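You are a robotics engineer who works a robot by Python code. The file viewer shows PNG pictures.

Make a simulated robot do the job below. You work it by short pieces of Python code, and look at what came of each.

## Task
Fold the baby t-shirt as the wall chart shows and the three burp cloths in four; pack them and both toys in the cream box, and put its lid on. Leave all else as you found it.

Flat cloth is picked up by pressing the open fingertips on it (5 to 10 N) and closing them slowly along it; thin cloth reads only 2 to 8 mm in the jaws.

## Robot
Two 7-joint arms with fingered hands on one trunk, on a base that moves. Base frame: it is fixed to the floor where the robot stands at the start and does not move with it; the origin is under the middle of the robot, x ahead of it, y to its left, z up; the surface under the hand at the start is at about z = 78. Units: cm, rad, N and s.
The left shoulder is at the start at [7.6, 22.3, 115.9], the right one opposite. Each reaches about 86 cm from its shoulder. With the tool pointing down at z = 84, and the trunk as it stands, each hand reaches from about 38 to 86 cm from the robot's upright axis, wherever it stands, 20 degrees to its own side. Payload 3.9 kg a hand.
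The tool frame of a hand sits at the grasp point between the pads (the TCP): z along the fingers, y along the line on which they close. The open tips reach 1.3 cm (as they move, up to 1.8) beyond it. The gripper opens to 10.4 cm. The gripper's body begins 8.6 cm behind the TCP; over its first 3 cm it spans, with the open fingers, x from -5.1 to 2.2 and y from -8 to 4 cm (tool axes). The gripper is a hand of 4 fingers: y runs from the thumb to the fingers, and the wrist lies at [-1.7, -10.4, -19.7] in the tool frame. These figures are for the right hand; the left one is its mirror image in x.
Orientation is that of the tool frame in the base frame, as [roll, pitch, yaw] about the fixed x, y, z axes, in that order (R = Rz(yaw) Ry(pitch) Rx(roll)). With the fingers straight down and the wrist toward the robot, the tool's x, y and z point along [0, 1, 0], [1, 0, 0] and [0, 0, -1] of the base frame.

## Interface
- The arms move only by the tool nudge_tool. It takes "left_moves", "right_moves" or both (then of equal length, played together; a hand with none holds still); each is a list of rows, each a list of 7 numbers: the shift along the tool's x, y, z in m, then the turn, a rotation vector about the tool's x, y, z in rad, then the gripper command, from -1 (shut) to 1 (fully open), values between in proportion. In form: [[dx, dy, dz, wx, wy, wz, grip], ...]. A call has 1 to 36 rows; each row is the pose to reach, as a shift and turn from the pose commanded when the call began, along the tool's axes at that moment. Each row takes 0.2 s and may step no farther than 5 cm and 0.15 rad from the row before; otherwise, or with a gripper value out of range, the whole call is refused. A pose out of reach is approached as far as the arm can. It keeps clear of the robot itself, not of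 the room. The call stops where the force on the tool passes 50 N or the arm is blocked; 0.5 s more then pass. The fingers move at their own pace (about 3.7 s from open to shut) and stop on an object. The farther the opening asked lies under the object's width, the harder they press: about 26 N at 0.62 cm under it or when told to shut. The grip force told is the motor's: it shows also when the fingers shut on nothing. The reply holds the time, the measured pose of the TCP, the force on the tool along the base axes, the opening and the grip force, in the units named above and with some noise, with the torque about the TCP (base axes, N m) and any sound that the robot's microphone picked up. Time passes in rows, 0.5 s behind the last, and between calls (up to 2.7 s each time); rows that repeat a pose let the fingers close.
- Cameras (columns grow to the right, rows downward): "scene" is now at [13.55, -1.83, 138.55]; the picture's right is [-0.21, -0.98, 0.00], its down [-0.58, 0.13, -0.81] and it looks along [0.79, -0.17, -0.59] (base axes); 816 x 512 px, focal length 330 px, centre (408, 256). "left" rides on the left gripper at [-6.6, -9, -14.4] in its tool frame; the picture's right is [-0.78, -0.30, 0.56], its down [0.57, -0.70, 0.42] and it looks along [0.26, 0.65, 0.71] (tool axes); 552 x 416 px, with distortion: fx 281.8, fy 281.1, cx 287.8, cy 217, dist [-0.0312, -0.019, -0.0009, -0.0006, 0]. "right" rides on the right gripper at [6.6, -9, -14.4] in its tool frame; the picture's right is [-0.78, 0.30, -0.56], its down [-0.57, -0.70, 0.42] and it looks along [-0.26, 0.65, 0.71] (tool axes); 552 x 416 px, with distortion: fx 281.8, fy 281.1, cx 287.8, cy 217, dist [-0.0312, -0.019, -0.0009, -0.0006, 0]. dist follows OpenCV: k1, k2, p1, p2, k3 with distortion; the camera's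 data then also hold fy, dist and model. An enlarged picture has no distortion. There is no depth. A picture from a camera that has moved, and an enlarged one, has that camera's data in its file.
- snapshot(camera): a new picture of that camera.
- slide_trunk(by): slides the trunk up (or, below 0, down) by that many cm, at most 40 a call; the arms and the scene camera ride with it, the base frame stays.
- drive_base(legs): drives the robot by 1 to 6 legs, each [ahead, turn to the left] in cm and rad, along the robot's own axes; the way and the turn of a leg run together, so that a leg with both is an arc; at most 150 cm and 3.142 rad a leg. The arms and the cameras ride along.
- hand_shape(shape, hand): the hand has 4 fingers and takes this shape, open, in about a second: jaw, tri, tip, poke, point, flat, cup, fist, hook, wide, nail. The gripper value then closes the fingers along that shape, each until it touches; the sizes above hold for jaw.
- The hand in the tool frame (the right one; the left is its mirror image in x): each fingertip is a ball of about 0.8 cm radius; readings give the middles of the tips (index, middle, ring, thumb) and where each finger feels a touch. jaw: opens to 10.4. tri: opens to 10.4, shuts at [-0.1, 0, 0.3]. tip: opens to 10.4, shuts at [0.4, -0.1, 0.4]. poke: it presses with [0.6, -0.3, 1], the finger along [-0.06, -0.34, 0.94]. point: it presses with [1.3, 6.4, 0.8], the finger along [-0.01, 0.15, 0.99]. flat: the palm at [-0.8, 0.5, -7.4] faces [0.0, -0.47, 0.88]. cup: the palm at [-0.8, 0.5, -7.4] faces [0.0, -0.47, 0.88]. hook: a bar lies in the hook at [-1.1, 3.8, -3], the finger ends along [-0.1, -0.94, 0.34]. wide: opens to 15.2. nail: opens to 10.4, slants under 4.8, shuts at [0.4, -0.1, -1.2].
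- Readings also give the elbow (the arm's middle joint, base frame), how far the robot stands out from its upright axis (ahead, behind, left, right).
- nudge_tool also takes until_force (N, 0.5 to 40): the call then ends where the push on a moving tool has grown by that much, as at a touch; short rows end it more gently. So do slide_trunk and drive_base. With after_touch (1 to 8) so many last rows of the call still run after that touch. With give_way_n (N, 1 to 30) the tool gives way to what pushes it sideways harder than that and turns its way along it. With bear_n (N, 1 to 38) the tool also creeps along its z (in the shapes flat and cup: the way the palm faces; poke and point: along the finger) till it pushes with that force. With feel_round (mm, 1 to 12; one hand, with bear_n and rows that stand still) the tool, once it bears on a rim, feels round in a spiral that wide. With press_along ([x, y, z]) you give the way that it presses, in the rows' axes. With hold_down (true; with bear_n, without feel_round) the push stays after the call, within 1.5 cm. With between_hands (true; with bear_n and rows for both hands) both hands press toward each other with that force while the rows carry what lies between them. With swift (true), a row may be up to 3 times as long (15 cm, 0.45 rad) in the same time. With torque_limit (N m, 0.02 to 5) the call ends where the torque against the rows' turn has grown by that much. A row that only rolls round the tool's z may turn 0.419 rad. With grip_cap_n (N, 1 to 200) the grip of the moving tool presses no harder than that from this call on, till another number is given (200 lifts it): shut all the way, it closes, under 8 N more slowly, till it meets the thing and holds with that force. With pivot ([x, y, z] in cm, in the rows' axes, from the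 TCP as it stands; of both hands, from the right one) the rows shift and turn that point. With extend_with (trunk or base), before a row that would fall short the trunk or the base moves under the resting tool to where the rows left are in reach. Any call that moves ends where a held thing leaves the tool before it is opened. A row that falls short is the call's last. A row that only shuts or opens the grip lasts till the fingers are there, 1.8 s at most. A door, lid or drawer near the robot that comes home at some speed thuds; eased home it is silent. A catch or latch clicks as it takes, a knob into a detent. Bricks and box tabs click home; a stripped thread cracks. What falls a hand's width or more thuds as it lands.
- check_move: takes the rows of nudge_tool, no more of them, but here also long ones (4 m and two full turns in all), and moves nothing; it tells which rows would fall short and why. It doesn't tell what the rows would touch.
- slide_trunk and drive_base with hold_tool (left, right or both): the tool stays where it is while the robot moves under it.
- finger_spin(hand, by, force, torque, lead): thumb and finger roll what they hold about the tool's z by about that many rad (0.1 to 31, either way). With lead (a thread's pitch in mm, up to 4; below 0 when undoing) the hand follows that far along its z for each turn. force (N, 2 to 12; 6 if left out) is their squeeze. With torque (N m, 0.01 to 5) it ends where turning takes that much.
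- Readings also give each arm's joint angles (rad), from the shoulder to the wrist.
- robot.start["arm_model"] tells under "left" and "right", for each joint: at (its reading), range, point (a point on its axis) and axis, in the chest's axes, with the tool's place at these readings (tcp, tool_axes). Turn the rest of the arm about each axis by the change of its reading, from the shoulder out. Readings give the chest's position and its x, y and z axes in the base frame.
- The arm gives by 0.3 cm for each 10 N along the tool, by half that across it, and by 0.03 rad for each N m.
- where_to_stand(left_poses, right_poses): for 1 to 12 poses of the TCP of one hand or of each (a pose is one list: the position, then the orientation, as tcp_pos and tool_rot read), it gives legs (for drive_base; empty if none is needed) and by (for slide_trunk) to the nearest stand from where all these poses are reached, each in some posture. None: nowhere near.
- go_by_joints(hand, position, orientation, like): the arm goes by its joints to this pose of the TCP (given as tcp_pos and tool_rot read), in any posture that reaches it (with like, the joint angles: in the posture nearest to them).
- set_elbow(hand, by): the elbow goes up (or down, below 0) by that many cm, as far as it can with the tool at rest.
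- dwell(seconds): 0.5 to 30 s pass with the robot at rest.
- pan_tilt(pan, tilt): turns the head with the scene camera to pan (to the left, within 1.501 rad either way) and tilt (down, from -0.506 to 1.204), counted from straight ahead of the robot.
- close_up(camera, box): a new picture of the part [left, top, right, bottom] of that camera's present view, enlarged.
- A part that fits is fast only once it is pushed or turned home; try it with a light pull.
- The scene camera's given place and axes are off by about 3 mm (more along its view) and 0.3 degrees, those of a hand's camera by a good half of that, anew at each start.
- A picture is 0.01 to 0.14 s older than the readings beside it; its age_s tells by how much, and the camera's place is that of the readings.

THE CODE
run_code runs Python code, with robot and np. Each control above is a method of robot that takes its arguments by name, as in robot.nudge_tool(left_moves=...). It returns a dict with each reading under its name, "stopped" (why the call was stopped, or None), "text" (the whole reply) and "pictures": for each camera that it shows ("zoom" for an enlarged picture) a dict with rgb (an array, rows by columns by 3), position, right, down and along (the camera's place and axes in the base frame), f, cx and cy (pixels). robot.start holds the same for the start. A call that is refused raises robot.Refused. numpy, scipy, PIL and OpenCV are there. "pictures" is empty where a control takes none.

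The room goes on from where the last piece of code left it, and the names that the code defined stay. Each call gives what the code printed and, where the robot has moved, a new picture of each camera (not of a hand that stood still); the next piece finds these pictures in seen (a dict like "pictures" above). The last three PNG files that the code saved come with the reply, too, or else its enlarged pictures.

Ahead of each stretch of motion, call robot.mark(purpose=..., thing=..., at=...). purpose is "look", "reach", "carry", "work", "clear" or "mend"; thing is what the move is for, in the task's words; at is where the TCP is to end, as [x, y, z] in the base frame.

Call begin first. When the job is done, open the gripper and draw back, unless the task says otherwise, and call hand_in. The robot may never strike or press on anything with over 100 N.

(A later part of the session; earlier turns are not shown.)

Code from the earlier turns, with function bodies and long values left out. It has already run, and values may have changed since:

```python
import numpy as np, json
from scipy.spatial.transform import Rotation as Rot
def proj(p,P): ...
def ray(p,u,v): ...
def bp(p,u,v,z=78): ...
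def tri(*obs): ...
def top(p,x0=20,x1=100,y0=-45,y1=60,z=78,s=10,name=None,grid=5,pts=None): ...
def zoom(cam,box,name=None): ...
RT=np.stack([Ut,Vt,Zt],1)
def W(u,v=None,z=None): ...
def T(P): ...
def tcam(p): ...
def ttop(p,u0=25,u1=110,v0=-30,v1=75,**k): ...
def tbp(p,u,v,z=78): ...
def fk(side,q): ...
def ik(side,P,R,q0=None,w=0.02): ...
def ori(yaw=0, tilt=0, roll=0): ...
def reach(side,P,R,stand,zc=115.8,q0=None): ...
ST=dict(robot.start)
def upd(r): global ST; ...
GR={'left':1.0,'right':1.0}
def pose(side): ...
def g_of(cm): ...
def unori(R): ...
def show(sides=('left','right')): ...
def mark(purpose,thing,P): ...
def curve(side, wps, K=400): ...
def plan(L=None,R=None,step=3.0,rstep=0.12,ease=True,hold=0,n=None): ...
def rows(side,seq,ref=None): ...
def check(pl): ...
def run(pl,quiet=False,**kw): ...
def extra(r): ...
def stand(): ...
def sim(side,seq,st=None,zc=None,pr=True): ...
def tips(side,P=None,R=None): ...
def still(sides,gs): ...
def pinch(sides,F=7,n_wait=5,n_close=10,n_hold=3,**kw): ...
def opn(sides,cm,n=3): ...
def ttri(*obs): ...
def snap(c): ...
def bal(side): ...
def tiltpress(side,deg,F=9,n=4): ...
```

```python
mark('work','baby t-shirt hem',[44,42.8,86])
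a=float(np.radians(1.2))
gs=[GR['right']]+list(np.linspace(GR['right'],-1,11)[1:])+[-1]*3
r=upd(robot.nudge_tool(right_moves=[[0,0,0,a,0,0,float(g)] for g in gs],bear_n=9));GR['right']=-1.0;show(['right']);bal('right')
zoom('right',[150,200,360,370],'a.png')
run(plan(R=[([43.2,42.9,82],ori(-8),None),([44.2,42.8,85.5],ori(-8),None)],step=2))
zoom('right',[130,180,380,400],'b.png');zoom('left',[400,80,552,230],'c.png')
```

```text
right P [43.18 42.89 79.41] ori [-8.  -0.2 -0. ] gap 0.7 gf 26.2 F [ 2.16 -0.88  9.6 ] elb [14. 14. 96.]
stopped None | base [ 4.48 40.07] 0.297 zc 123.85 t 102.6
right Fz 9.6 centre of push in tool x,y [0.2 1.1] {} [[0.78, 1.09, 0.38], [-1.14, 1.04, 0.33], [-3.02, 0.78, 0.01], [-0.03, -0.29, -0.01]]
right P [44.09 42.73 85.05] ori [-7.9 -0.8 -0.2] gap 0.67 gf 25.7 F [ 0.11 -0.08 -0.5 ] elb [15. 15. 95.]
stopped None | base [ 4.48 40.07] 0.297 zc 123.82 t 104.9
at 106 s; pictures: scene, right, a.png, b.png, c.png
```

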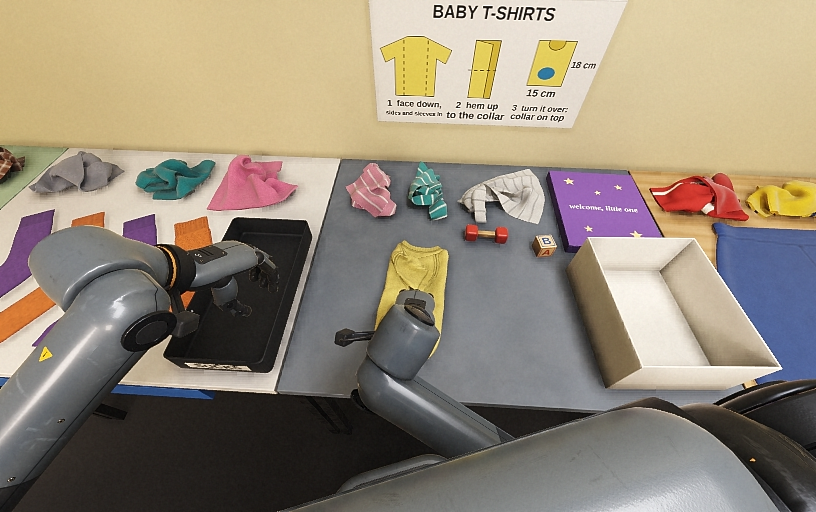

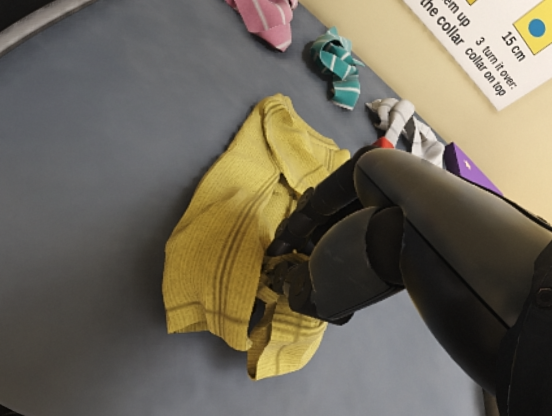

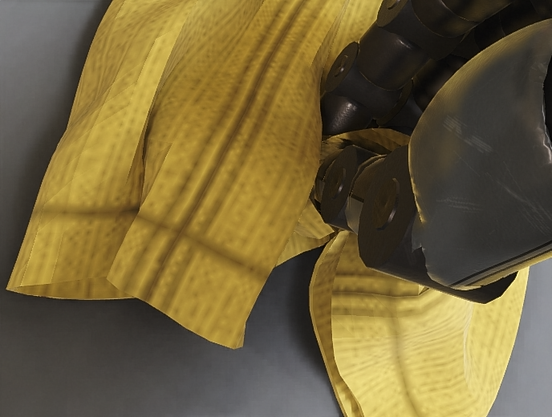

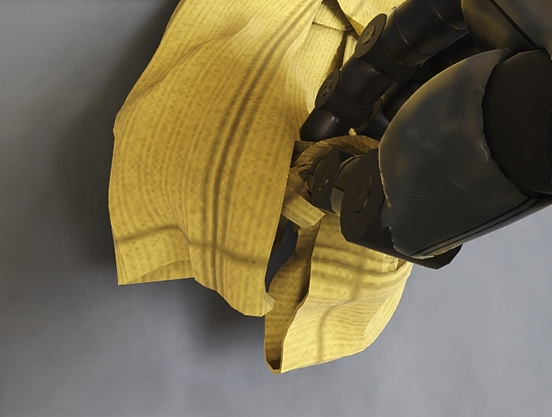

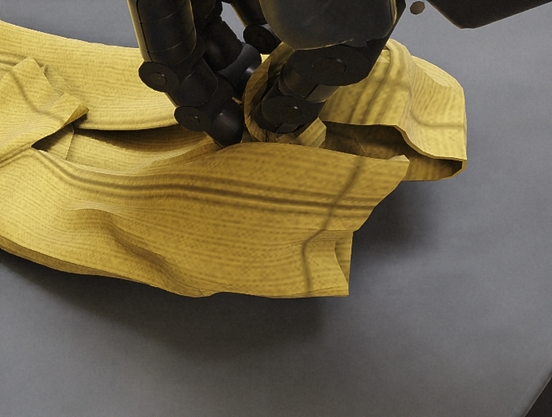

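```python
mark('work','baby t-shirt hem',[58,42,89])
pl=plan(R=[([47,42.6,89.5],ori(-7,-8),None),([52.5,42.2,91.5],ori(-5,-20),None),([58,41.8,89],ori(-4,-32),None)],step=1.8,rstep=0.08)
c=check(pl)
if 'every row' in c['text']:
    r=run(pl)
    zoom('left',[280,40,552,250],'c.png');z=zoom('scene',[330,205,500,385],'b.png')
```

```text
check: every row is in reach
right fingertips at the last pose, as now bent (base frame): [[64.6, 33.1, 88.2], [64.1, 31.3, 88.2], [63.6, 29.5, 88.6], [63.4, 32.6, 89.2]]
right P [57.96 41.83 88.98] ori [ -4.1 -32.1  -0. ] gap 0.67 gf 26.0 F [-0.18 -0.13 -0.7 ] elb [33. 21. 99.]
stopped None | base [ 4.48 40.07] 0.297 zc 123.78 t 109.2
at 110 s; pictures: scene, right, c.png, b.png
```

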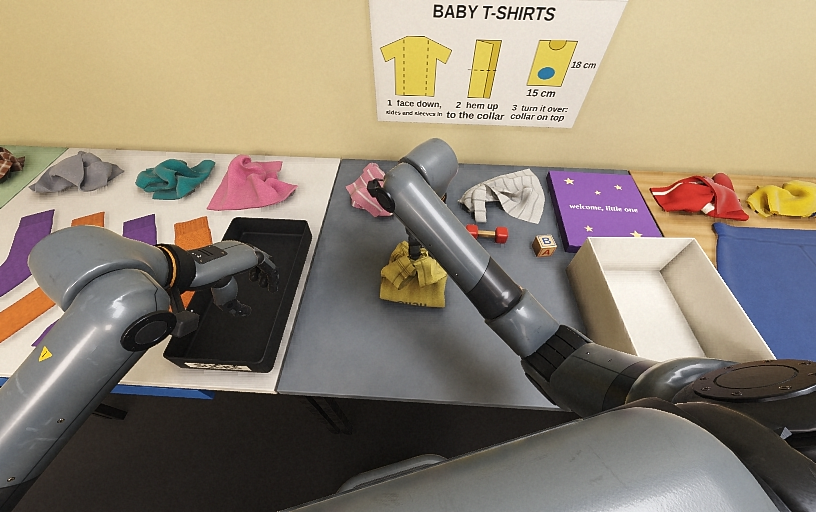

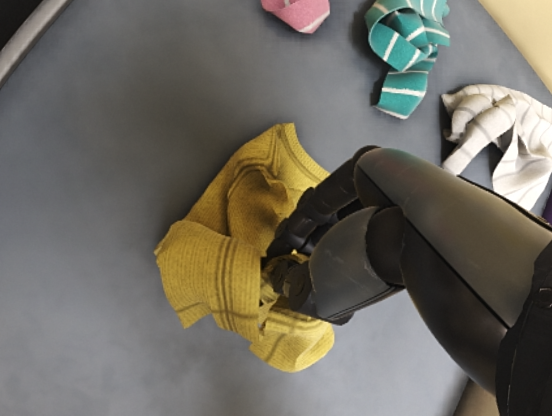

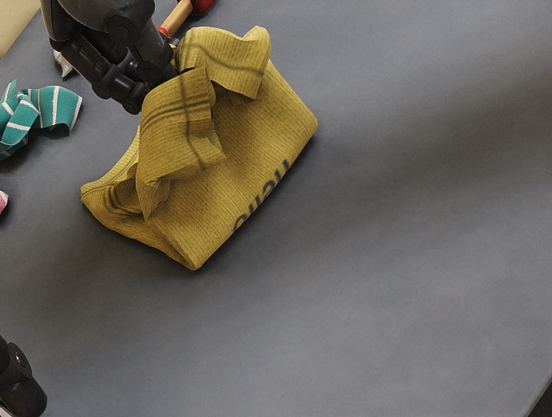

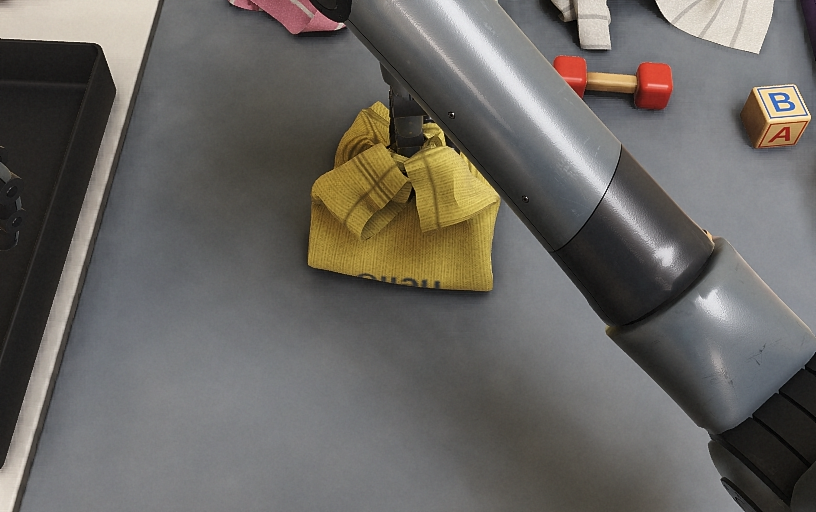

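```python
zl=zoom('left',[280,40,552,250]);pr=snap('right')
print(ttri((z,308,267),(zl,193,270)),ttri((z,492,291),(zl,318,127)))
print('collar L',tbp(z,378,102,78.5),tbp(zl,82,188,78.5),tbp(pr,291,124,78.5))
print('horn tips',ttri((z,362,240),(zl,226,160)),ttri((z,420,231),(zl,255,98)))
```

```text
(array([54.47, 49.94, 79.22]), array([0.06, 0.06])) (array([53.04, 35.36, 78.95]), array([0.1, 0.1]))
collar L [72.32 45.4  78.5 ] [72.11 44.92 78.5 ] [71.33 45.08 78.5 ]
horn tips (array([52.41, 45.32, 86.71]), array([0.1, 0.1])) (array([52.69, 41.2 , 87.72]), array([0.15, 0.15]))
at 114 s; pictures: 133_zoom.png
```

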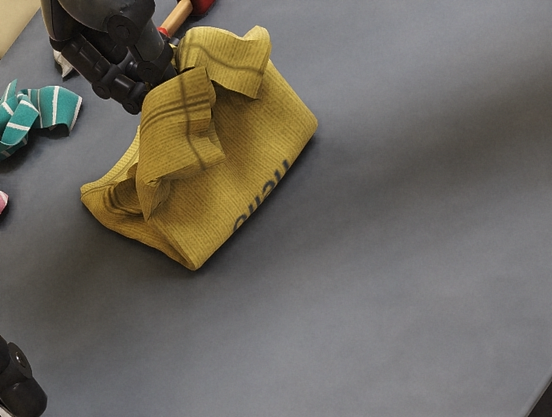

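```python
mark('work','baby t-shirt hem',[64.6,41.3,82.3])
pl=plan(R=[([62,41.5,85.8],ori(-5,-37),None),([64.6,41.3,82.4],ori(-5,-40),None)],step=1.5,rstep=0.08)
c=check(pl)
if 'every row' in c['text']:
    r=run(pl)
    zoom('left',[280,40,552,250],'a.png')
    mark('clear','baby t-shirt hem',[57,42.5,89])
    opn(['right'],3.0,1)
    run(plan(R=[([66.5,41.3,85],ori(-5,-35),None),([64,41.6,90],ori(-5,-20),None),([56.5,42.5,89],ori(-5,0),g_of(0.6))],step=2.2))
    zoom('left',[280,40,552,250],'c.png');zoom('right',[120,100,400,350],'b.png')
```

```text
check: every row is in reach
right fingertips at the last pose, as now bent (base frame): [[71.0, 31.6, 81.5], [70.4, 29.8, 81.6], [70.0, 28.0, 82.0], [69.9, 31.1, 82.6]]
right P [64.59 41.35 82.49] ori [ -4.5 -39.8   0.3] gap 0.67 gf 26.2 F [-0.3  -0.05 -0.4 ] elb [ 38.  23. 102.]
stopped None | base [ 4.48 40.07] 0.297 zc 123.78 t 116.4
right P [56.56 42.43 88.92] ori [-5.1  0.   0.1] gap 0.73 gf 0.1 F [-0.2  -0.03 -0.1 ] elb [27. 15. 97.]
stopped None | base [ 4.48 40.07] 0.297 zc 123.78 t 121.3
at 121 s; pictures: scene, right, a.png, c.png, b.png
```

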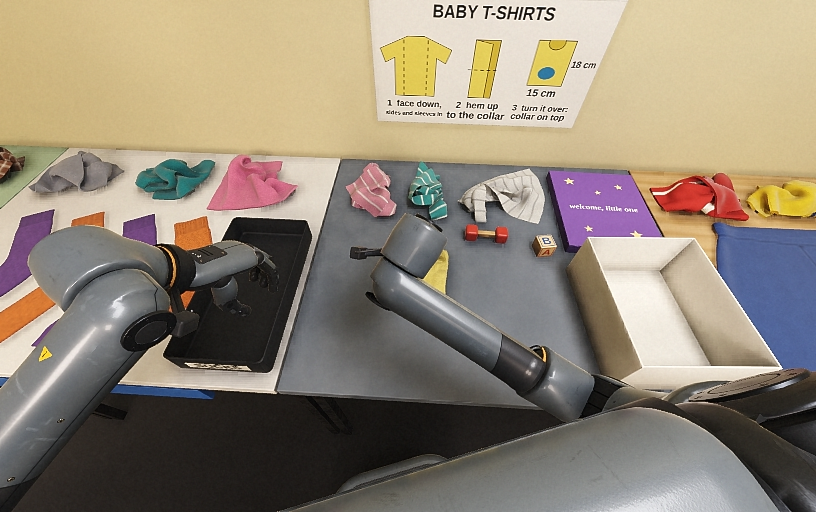

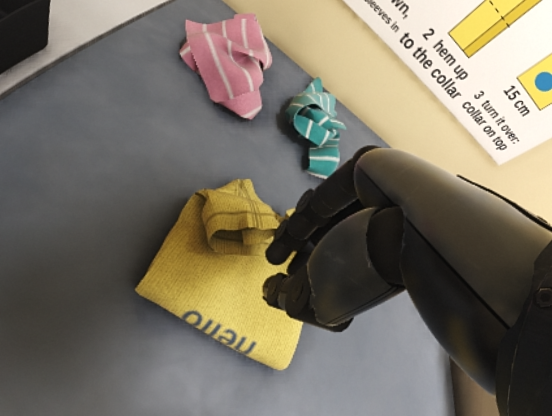

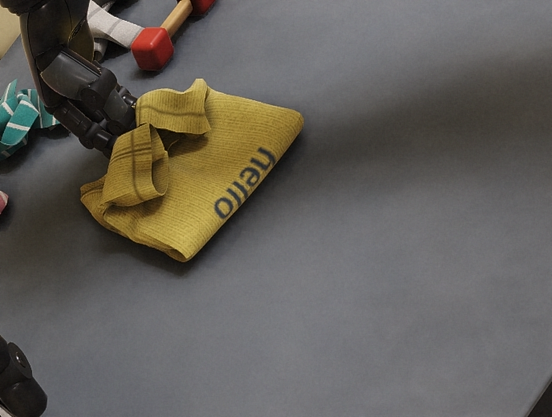

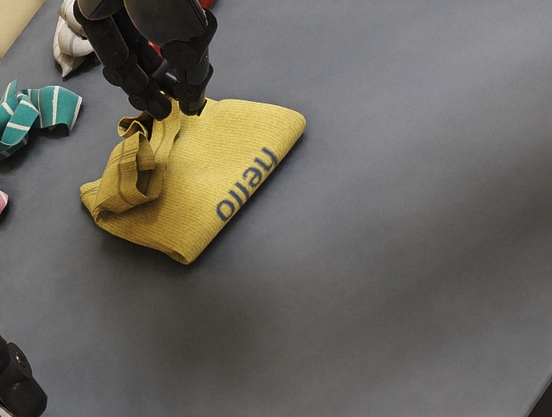

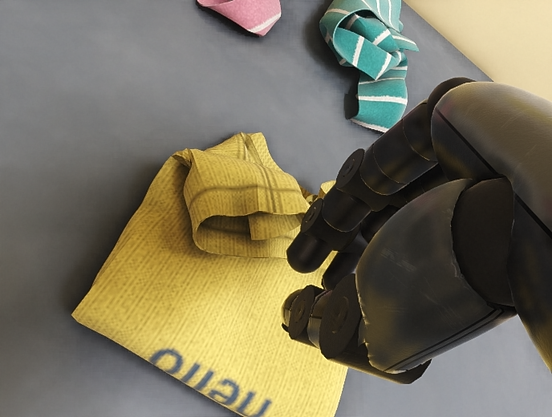

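```python
zl=zoom('left',[305,65,440,180],'a.png');zr=zoom('right',[170,160,320,290],'b.png')
ttop(snap('right'),48,78,30,56,s=30,name='c.png',z=80.3,grid=2,pts=tips('right'))
```

```text
at 121 s; pictures: a.png, b.png, c.png
```

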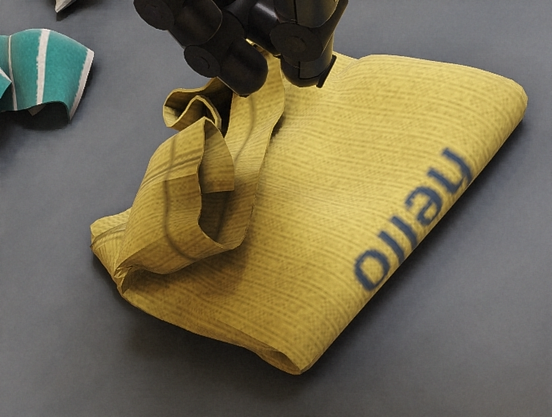

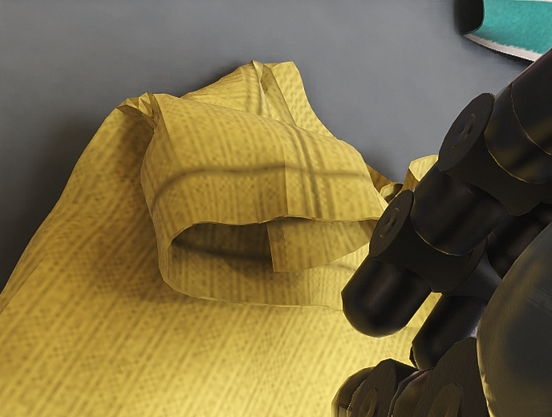

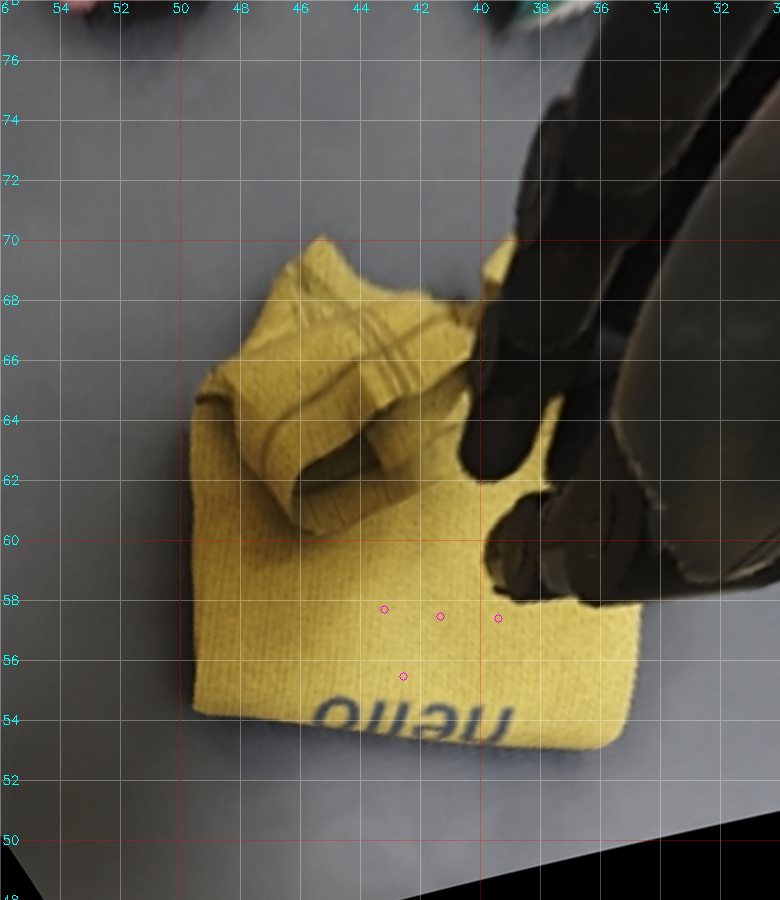

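```python
def spread(side,gap1,pin='thumb',F=3,n=None,extra_rows=None,dtilt=0):
    # press, then open with one side standing still
    r=upd(robot.nudge_tool(**still([side],[GR[side]]*3),bear_n=F));bal(side)
    P,R_=pose(side);g0=(GR[side]+1)*5.2;n=n or int(np.ceil((gap1-g0)/0.52))
    sg=1 if pin=='thumb' else -1
    piv=P-sg*R_[:,1]*(0.8+g0/2);seq=[]
    for k in range(1,n+1):
        gp=g0+(gap1-g0)*k/n;Rk=R_@Rot.from_euler('x',-dtilt*k/n,degrees=True).as_matrix()
        seq.append((piv+sg*Rk[:,1]*(0.8+gp/2),Rk,g_of(gp)))
    if extra_rows:
        Pl=seq[-1][0]
        seq+=[(Pl+np.array(d),seq[-1][1],seq[-1][2]) for d in extra_rows]
    return run({side:seq})
mark('mend','baby t-shirt hem',[66,46,82])
run(plan(R=[([57.8,44.8,83],ori(6,2),g_of(0.6)),([57.9,45.0,80.3],ori(6,2),g_of(0.6))],step=2.2))
spread('right',10.4,'thumb',3,dtilt=2,extra_rows=[(0.8,0.1,0.3),(1.8,0.2,0.6),(2.8,0.3,1.0),(3.6,0.4,2.0),(3.6,0.4,4),(2,0,7),(-1,-1,9),(-4,-2,10),(-6,-2.5,10)])
zoom('left',[280,40,552,250],'c.png');ttop(snap('right'),48,78,30,56,s=30,name='b.png',z=80,grid=2)
```

```text
right P [57.89 44.99 80.43] ori [ 6.   1.9 -0.3] gap 0.59 gf 0.0 F [-0.12 -0.52  2.9 ] elb [27. 14. 97.]
stopped None | base [ 4.48 40.07] 0.297 zc 123.77 t 123.0
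right Fz 2.8 centre of push in tool x,y [-0.4 -0.3] {} [[0.83, 1.05, 0.42], [-1.06, 1.14, 0.35], [-2.95, 1.1, 0.02], [0.02, -1.13, 0.31]]
right P [56.75 42.91 90.75] ori [5.9 3.9 0.1] gap 9.69 gf 0.2 F [ 0.26 -0.37 -0.2 ] elb [28. 12. 98.]
stopped None | base [ 4.48 40.07] 0.297 zc 123.84 t 130.3
at 131 s; pictures: scene, right, c.png, b.png
```

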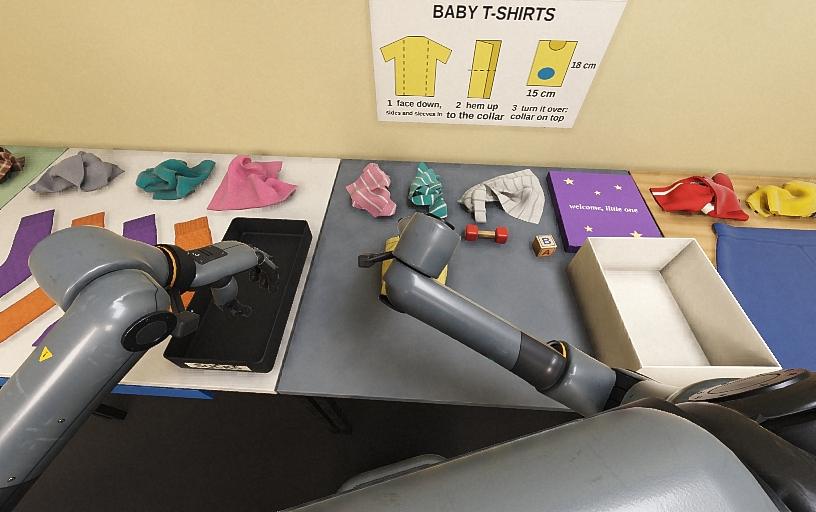

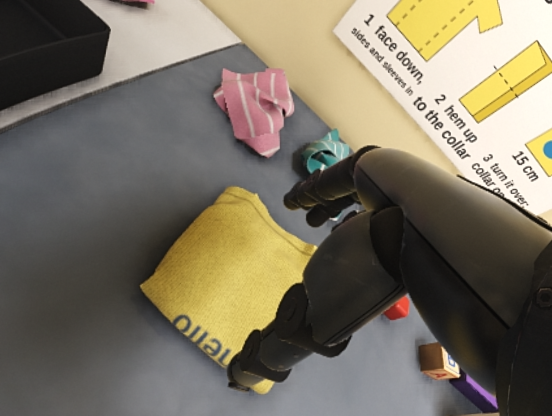

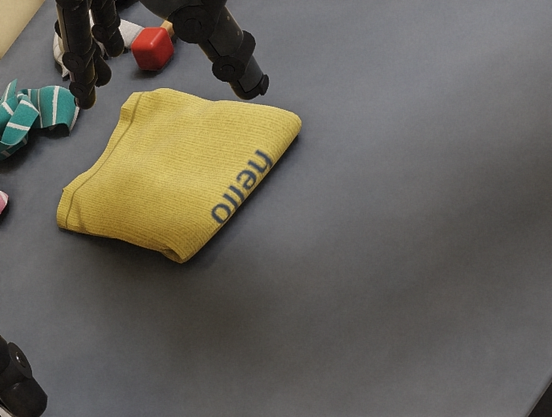

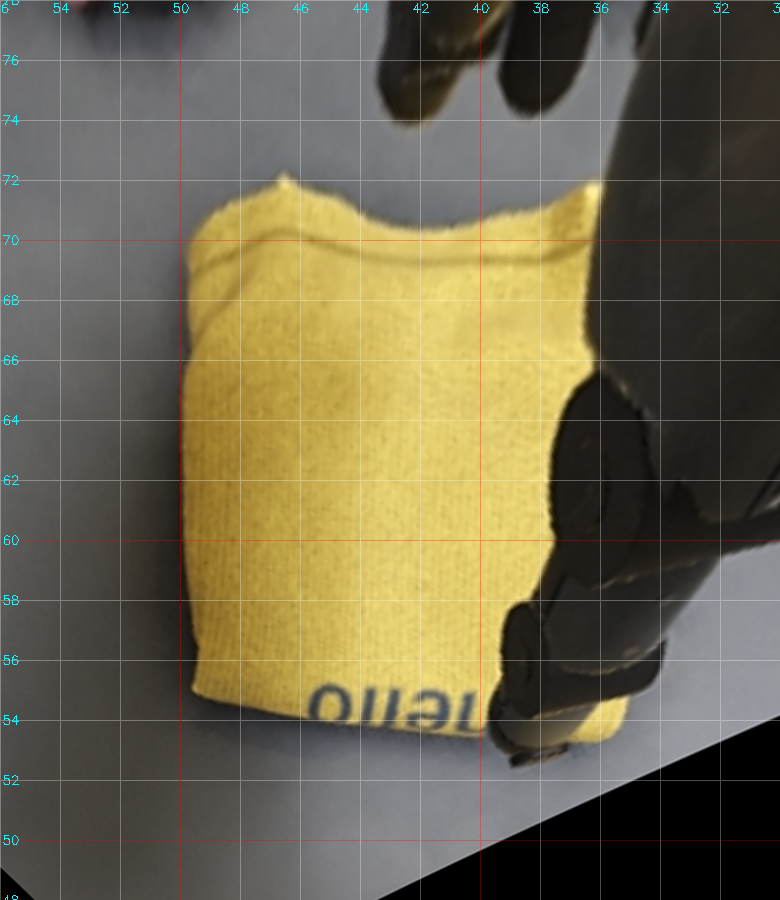

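```python
def boxpath():
    return [([56,41.8,85],ori(-5,12),None),([58,40,97.5],ori(-3,0),None),([45,22,101],ori(0,0),None),([35,0,99],ori(2,0),None),([35,-7,98],ori(2,-3),None),([40,-7.1,96],ori(2,-12),None),([47,-6.9,91],ori(2,-22),None),([52.5,-6.7,85.5],ori(2,-22),None),([55,-6.6,82.5],ori(2,-20),None)]
c=check(plan(R=boxpath()))
mark('reach','baby t-shirt',[55.2,42.3,79.9])
run(plan(R=[([55.0,42.4,84],ori(-5,8),g_of(4.4)),([55.2,42.3,80.3],ori(-5,8),g_of(4.4))],step=2.0))
r=upd(robot.nudge_tool(**still(['right'],[GR['right']]*4),bear_n=6));show(['right']);bal('right')
zoom('left',[320,70,450,180],'c.png');zoom('right',[150,190,370,380],'b.png')
```

```text
check: right hand would fall short: row 13, 14, 15, 16, 17, 18, 19, 20, 21, 22, 23, 24, 25, 26, 27, 28, 29, 30, 31, 32, 33, 34, 35 (row 13: the arm would meet the robot's body; short by 3.5 cm and 0.0 rad; another posture of the arm reaches the last pose; with extend_with the robot looks for a place from which the rows are in reach)
right fingertips at the last pose, as now bent (base frame): [[59.0, -14.3, 80.4], [58.8, -16.6, 80.3], [58.6, -19.0, 80.6], [47.8, -14.1, 84.7]]
right P [55.22 42.31 80.26] ori [-4.6  8.1 -0.3] gap 4.23 gf 0.1 F [-0.05 -0.31  0.7 ] elb [24. 12. 96.]
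stopped None | base [ 4.48 40.07] 0.297 zc 123.73 t 135.5
right P [55.28 42.33 79.82] ori [-4.7  8.2 -0.2] gap 4.4 gf 0.0 F [-0.94 -0.45  5.2 ] elb [24. 12. 96.]
stopped None | base [ 4.48 40.07] 0.297 zc 123.74 t 136.6
right Fz 5.2 centre of push in tool x,y [ 0.4 -1.7] {'right_touch': [None, None, None, [0.38, -3.5, 1.31]]} [[0.96, 2.83, 0.36], [-1.14, 3.02, 0.46], [-3.13, 3.0, 0.01], [-0.06, -3.08, 0.28]]
at 137 s; pictures: scene, right, c.png, b.png
```

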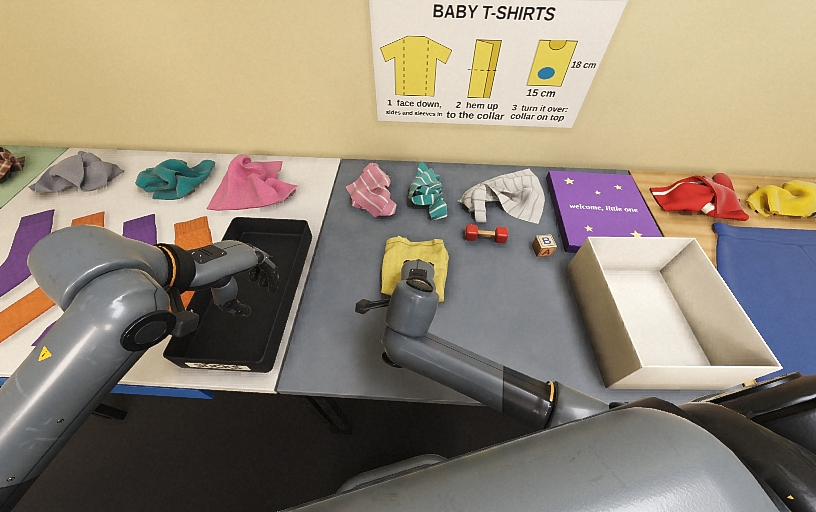

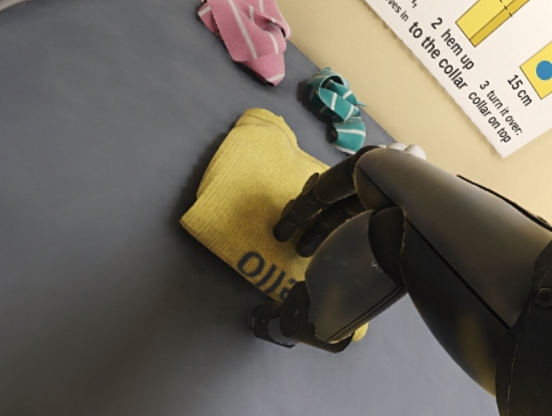

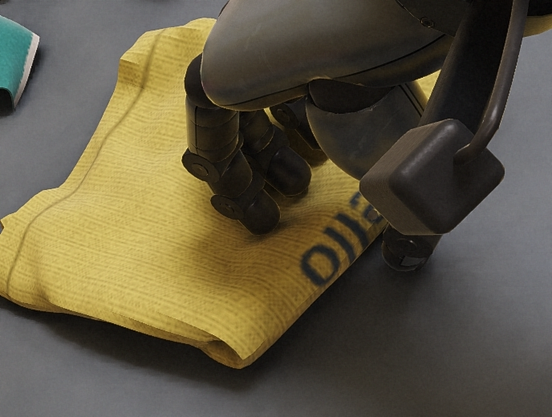

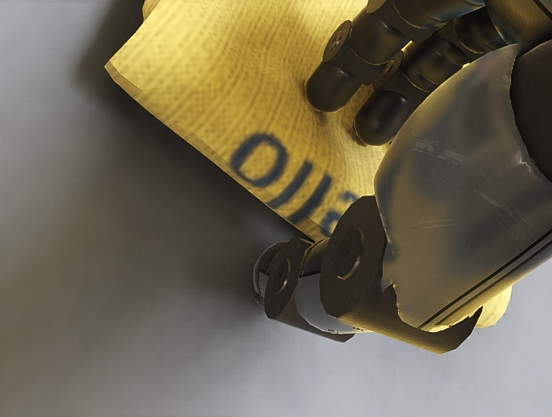

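```python
mark('work','baby t-shirt',[56.8,42.2,79.9])
P,R_=pose('right');piv=P+R_[:,1]*3.0;seq=[]
for gp in np.linspace(4.4,1.2,9)[1:]:
    c=gp+1.6;tl=np.degrees(np.arcsin(0.86/c))-np.degrees(np.arcsin(0.86/6.0))
    Rk=R_@Rot.from_euler('x',-tl,degrees=True).as_matrix()
    seq.append((piv-Rk[:,1]*c/2,Rk,g_of(gp)))
seq+=[(seq[-1][0],seq[-1][1],-1)]*4
run({'right':seq},bear_n=6);bal('right')
zoom('left',[320,70,450,180],'c.png');zoom('right',[150,190,370,380],'b.png')
```

```text
right P [57.   42.17 79.6 ] ori [-4.5 18.1 -0.3] gap 0.76 gf 26.0 F [-0.35 -0.36  6.2 ] elb [24. 12. 97.]
stopped None | base [ 4.48 40.07] 0.297 zc 123.74 t 139.3
right Fz 6.2 centre of push in tool x,y [0.2 0.3] {} [[0.81, 1.02, 0.33], [-1.15, 0.94, 0.18], [-2.93, 0.78, 0.07], [-0.04, -0.46, 0.01]]
at 139 s; pictures: scene, right, c.png, b.png
```

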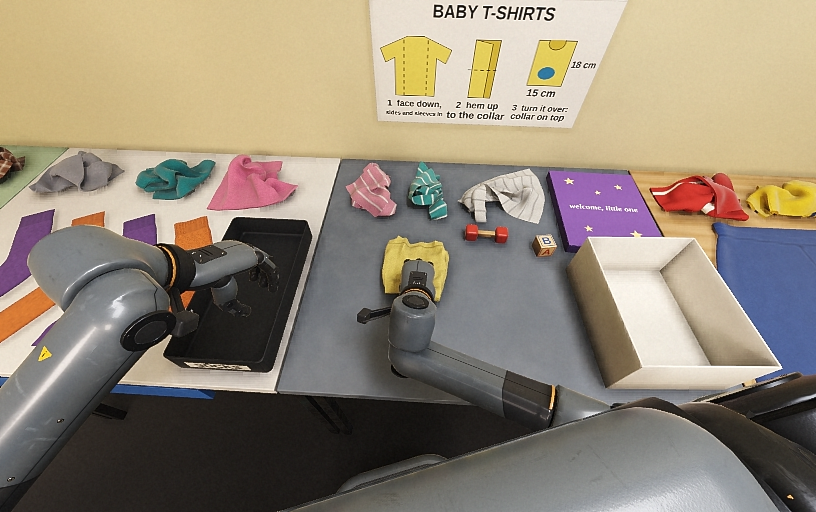

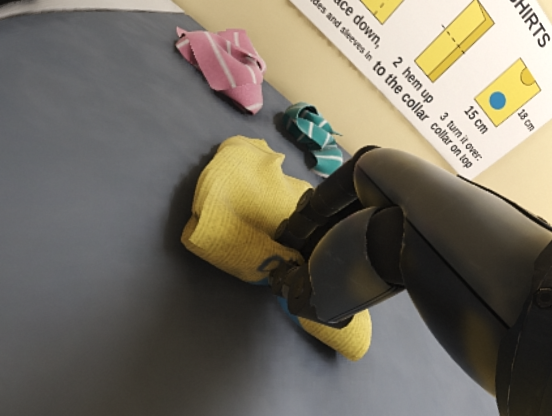

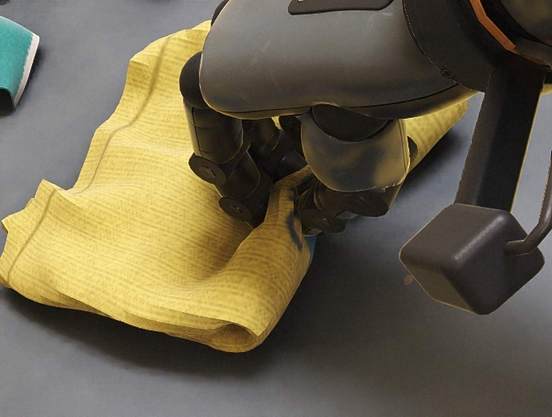

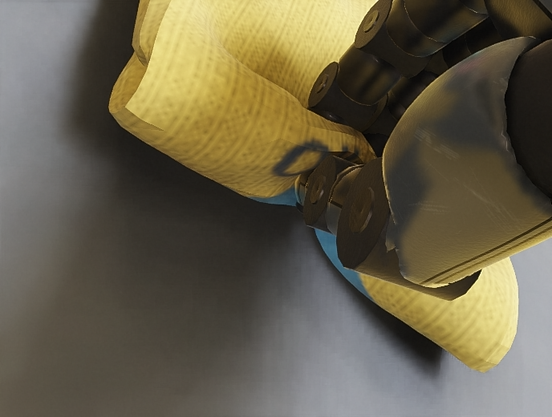

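```python
mark('carry','baby t-shirt',[55,40,106])
pl=plan(R=[([58,42.1,84],ori(-5,14),None),([61,41.8,92],ori(-3,5),None),([60,41,100],ori(5,0),None),([52,40,106.5],ori(25,0),None)],step=2.5)
c=check(pl)
if 'every row' in c['text']:
    run(pl);zoom('left',[300,0,552,200],'c.png');zoom('scene',[330,170,520,340],'b.png')
```

```text
check: every row is in reach
right fingertips at the last pose, as now bent (base frame): [[58.3, 32.7, 106.0], [58.9, 30.9, 106.0], [59.2, 29.0, 106.1], [57.2, 31.5, 106.3]]
right P [ 52.13  39.99 106.21] ori [24.6 -0.2 -0. ] gap 0.17 gf 25.9 F [ 0.23 -0.17 -0.5 ] elb [33. 15. 99.]
stopped None | base [ 4.48 40.07] 0.297 zc 123.85 t 142.8
at 144 s; pictures: scene, right, c.png, b.png
```

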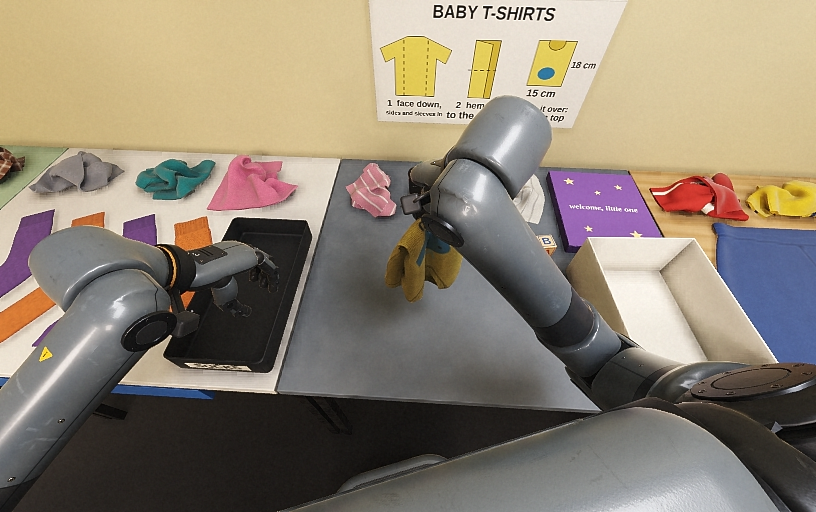

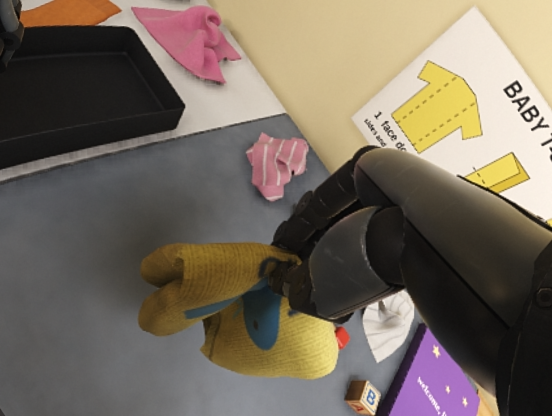

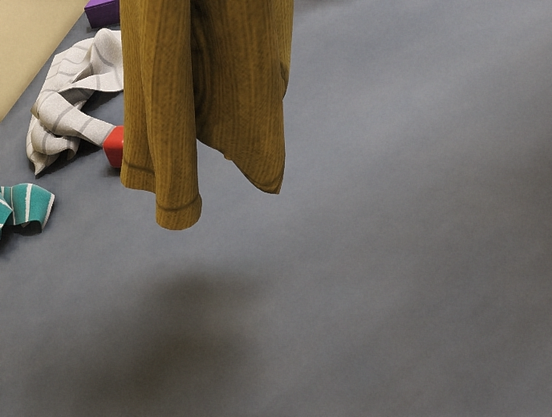

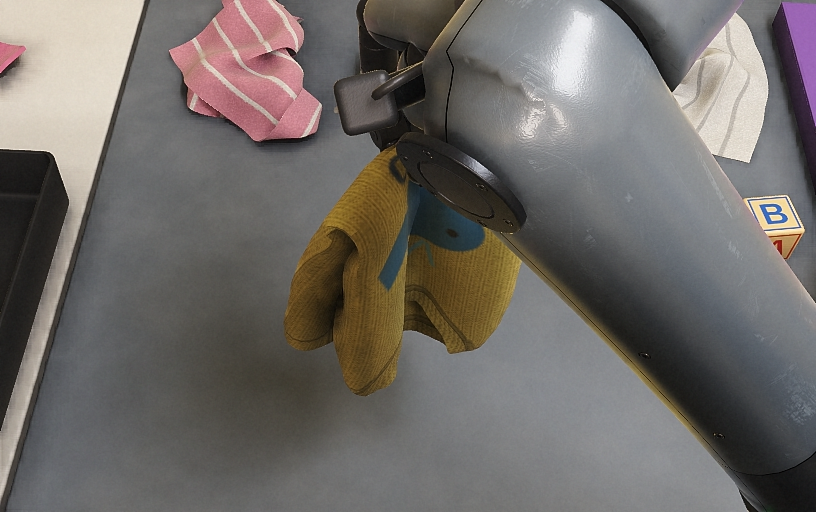

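```python
mark('carry','baby t-shirt',[35,-7,105])
upd(robot.drive_base(legs=[[0,-0.65]]));show()
upd(robot.pan_tilt(pan=-0.2,tilt=0.92))
pth=[([36,0,106],ori(-4,0),None),([33,-7,104],ori(2,0),None),([36,-7.1,100],ori(2,-8),None),([42,-7.0,96],ori(2,-18),None),([48,-6.9,91],ori(2,-22),None),([53,-6.7,85.5],ori(2,-22),None),([55.5,-6.6,82.5],ori(2,-18),None)]
c=check(plan(R=pth))
zb=zoom('scene',[330,170,680,420],'b.png')
```

```text
left P [51.73 38.54 97.99] ori [-62.2   0.3  -0.2] gap 3.39 gf 0.0 F [-0.13  0.18 -0.1 ] elb [ 32.  77. 105.]
right P [ 42.65  11.49 106.24] ori [-12.6  -0.3   0. ] gap 0.17 gf 26.2 F [ 0.13 -0.18 -0.5 ] elb [12.  3. 99.]
stopped None | base [ 4.91 39.68] -0.352 zc 123.85 t 146.5
check: right hand would fall short: row 3, 4, 5, 6, 7, 8 (row 3: joint 4, 6 at its end (1 is at the shoulder); short by 3.0 cm and 0.035 rad; another posture of the arm reaches the last pose; with extend_with the robot looks for a place from which the rows are in reach)
right fingertips at the last pose, as now bent (base frame): [[54.7, -14.2, 81.9], [54.5, -16.0, 81.9], [53.9, -17.9, 82.3], [53.5, -14.9, 82.6]]
at 148 s; pictures: scene, right, left, b.png
```

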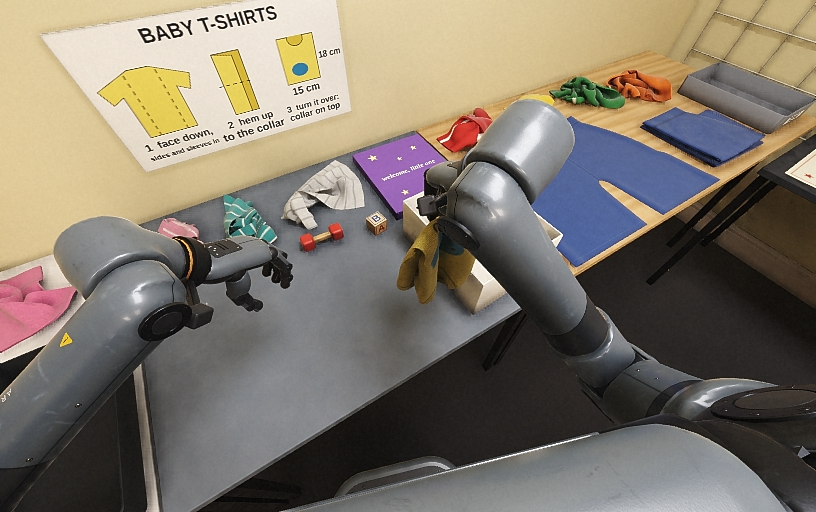

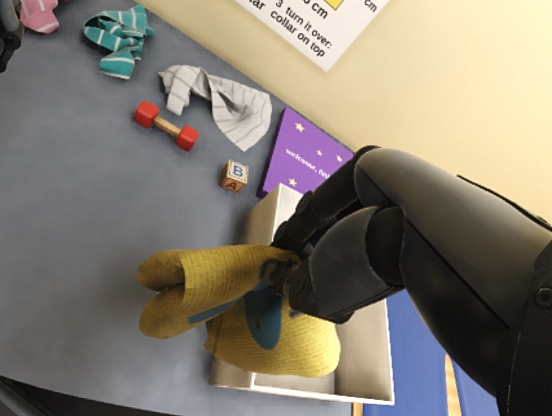

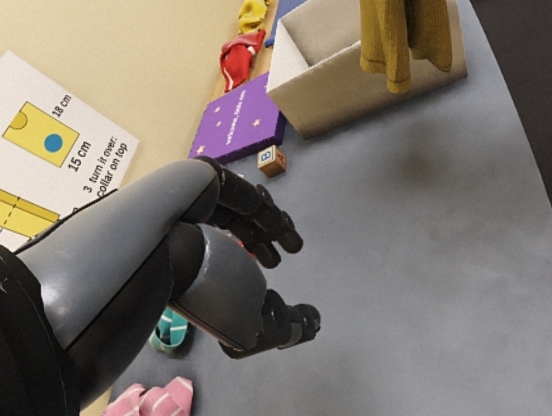

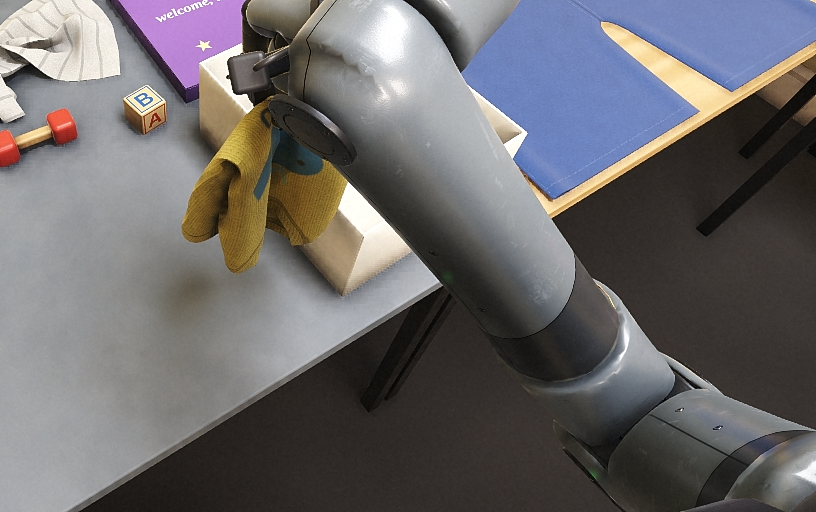

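```python
pl_=snap('left');ps=snap('scene')
print(ttri((pl_,398,92),(ps,409,275)),ttri((pl_,398,92),(ps,422,303)),ttri((pl_,447,70),(ps,422,303)))
tail=[([42,-7.0,96],ori(2,-20),None),([48,-6.9,91],ori(2,-22),None),([53,-6.7,85.5],ori(2,-22),None),([55.5,-6.6,82.5],ori(2,-18),None)]
for head in ([([35,9,104],ori(-8,-12),None),([32.5,0,102],ori(-2,-20),None),([33,-7,100.5],ori(2,-20),None)],
             [([39,5,109],ori(-8,-12),None),([34.5,-6,108],ori(0,-20),None),([35,-7,101],ori(2,-20),None)]):
    c=check(plan(R=head+tail))
```

```text
(array([46.36, 15.25, 90.03]), array([0.84, 0.84])) (array([44.25, 14.11, 86.94]), array([2.1, 2.1])) (array([40.6 , 16.07, 90.29]), array([0.09, 0.09]))
check: right hand would fall short: row 1, 2, 3, 4, 5, 6, 7, 8 (row 1: joint 4, 6 at its end (1 is at the shoulder); short by 0.3 cm and 0.0 rad; another posture of the arm reaches the last pose; with extend_with the robot looks for a place from which the rows are in reach)
right fingertips at the last pose, as now bent (base frame): [[54.7, -14.2, 81.9], [54.5, -16.0, 81.9], [53.9, -17.9, 82.3], [53.5, -14.9, 82.6]]
check: right hand would fall short: row 2 (row 2: joint 4, 6 at its end (1 is at the shoulder); short by 1.2 cm and 0.035 rad; another posture of the arm reaches the last pose; with extend_with the robot looks for a place from which the rows are in reach)
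right fingertips at the last pose, as now bent (base frame): [[54.7, -14.2, 81.9], [54.5, -16.0, 81.9], [53.9, -17.9, 82.3], [53.5, -14.9, 82.6]]
at 149 s; pictures: scene
```

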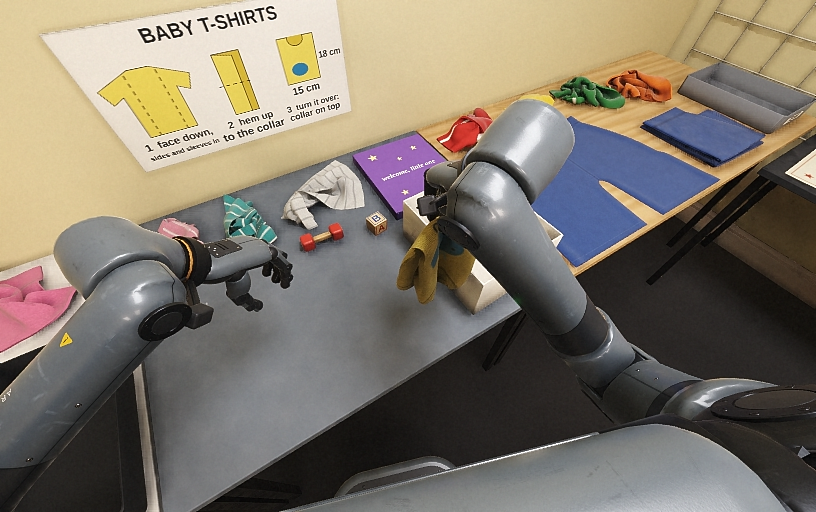

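```python
mark('carry','baby t-shirt',[35,-7,100])
upd(robot.slide_trunk(by=6));show(['right'])
head=[([39,2,110],ori(-6,-6),None),([33.5,-6,107],ori(0,-12),None),([33,-7.2,103],ori(2,-14),None),([36,-7.1,99.5],ori(2,-17),None)]
c=check(plan(R=head+tail))
if 'every row' in c['text']:
    run(plan(R=head+tail[:1],step=2.5))
    zoom('right',[100,180,400,416],'a.png');zoom('left',[250,0,552,200],'c.png')
```

```text
right P [ 42.59  11.45 112.15] ori [-12.6  -0.3   0. ] gap 0.17 gf 26.5 F [ 0.13 -0.18 -0.4 ] elb [ 12.   3. 105.]
stopped None | base [ 4.91 39.68] -0.352 zc 129.86 t 150.2
check: every row is in reach
right fingertips at the last pose, as now bent (base frame): [[54.8, -14.2, 82.0], [54.5, -16.1, 82.0], [53.9, -17.9, 82.4], [53.5, -14.9, 82.7]]
right P [42.05 -7.04 96.06] ori [  2.2 -20.   -0. ] gap 0.17 gf 25.8 F [-0.3  -0.05 -0.7 ] elb [  5.  -4. 109.]
stopped None | base [ 4.91 39.68] -0.352 zc 129.84 t 154.6
at 155 s; pictures: scene, right, left, a.png, c.png
```

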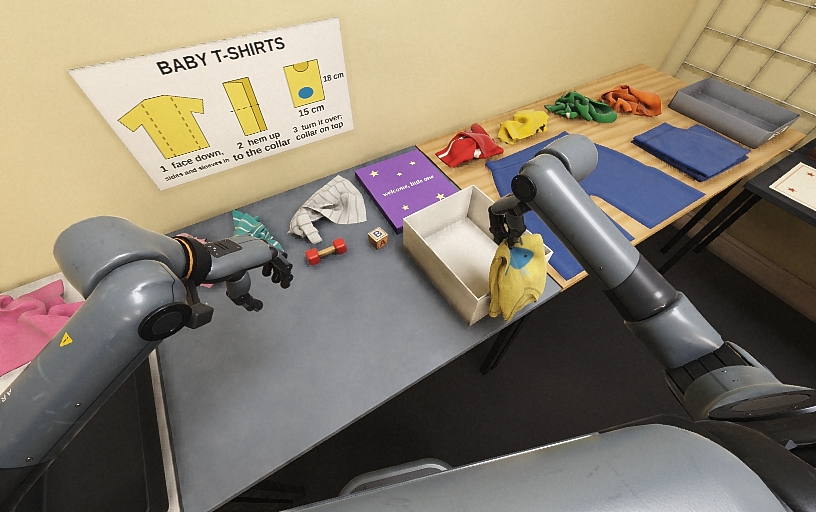

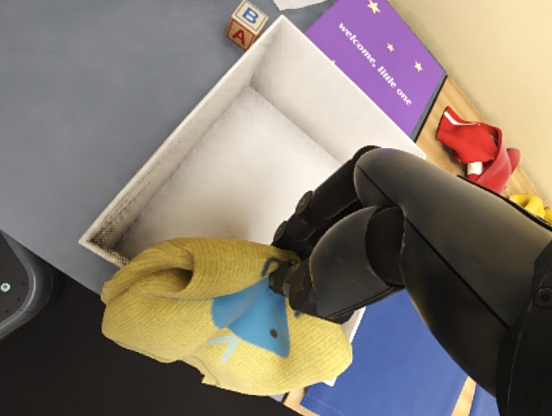

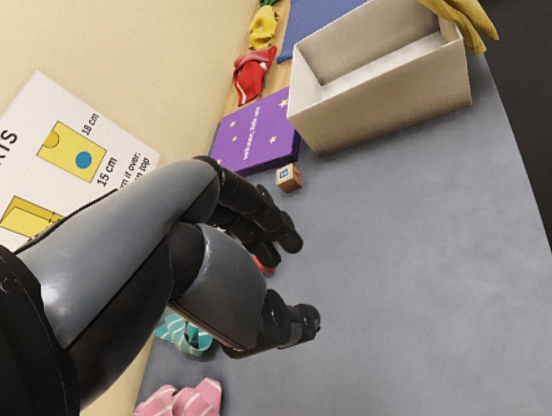

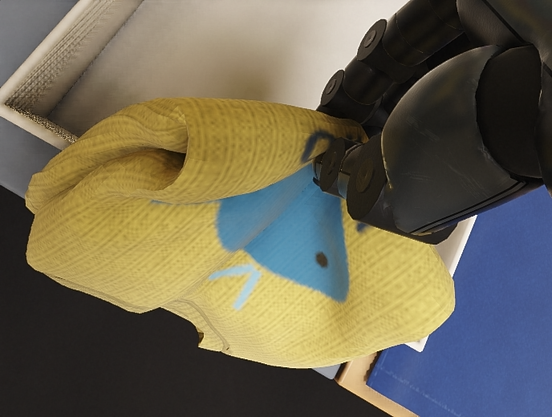

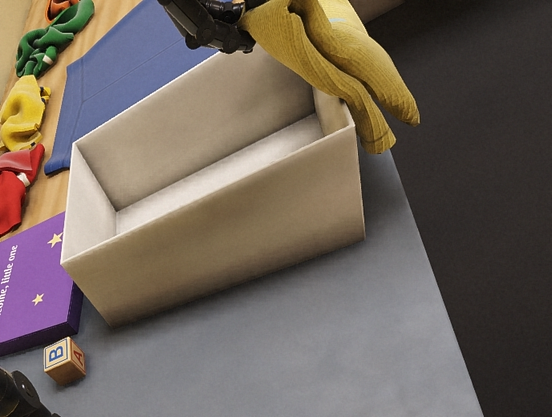

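```python
mark('carry','baby t-shirt',[56.4,-6.6,81.8])
pl=plan(R=[([47,-6.9,93],ori(2,-22),None),([51.5,-6.8,88.5],ori(2,-22),None),([55,-6.7,84],ori(2,-20),None),([56.5,-6.6,81.8],ori(2,-16),None)],step=1.6)
c=check(pl)
if 'every row' in c['text']:
    run(pl);zoom('right',[100,180,400,416],'a.png');zoom('scene',[390,170,570,330],'c.png')
```

```text
check: every row is in reach
right fingertips at the last pose, as now bent (base frame): [[55.7, -14.3, 81.2], [55.5, -16.2, 81.2], [54.9, -18.1, 81.7], [54.5, -15.1, 81.9]]
right P [56.48 -6.6  81.8 ] ori [  1.9 -16.    0.1] gap 0.17 gf 25.4 F [-0.46 -0.27  0.2 ] elb [ 19.   1. 110.]
stopped None | base [ 4.91 39.68] -0.352 zc 129.84 t 158.3
at 159 s; pictures: scene, right, a.png, c.png
```

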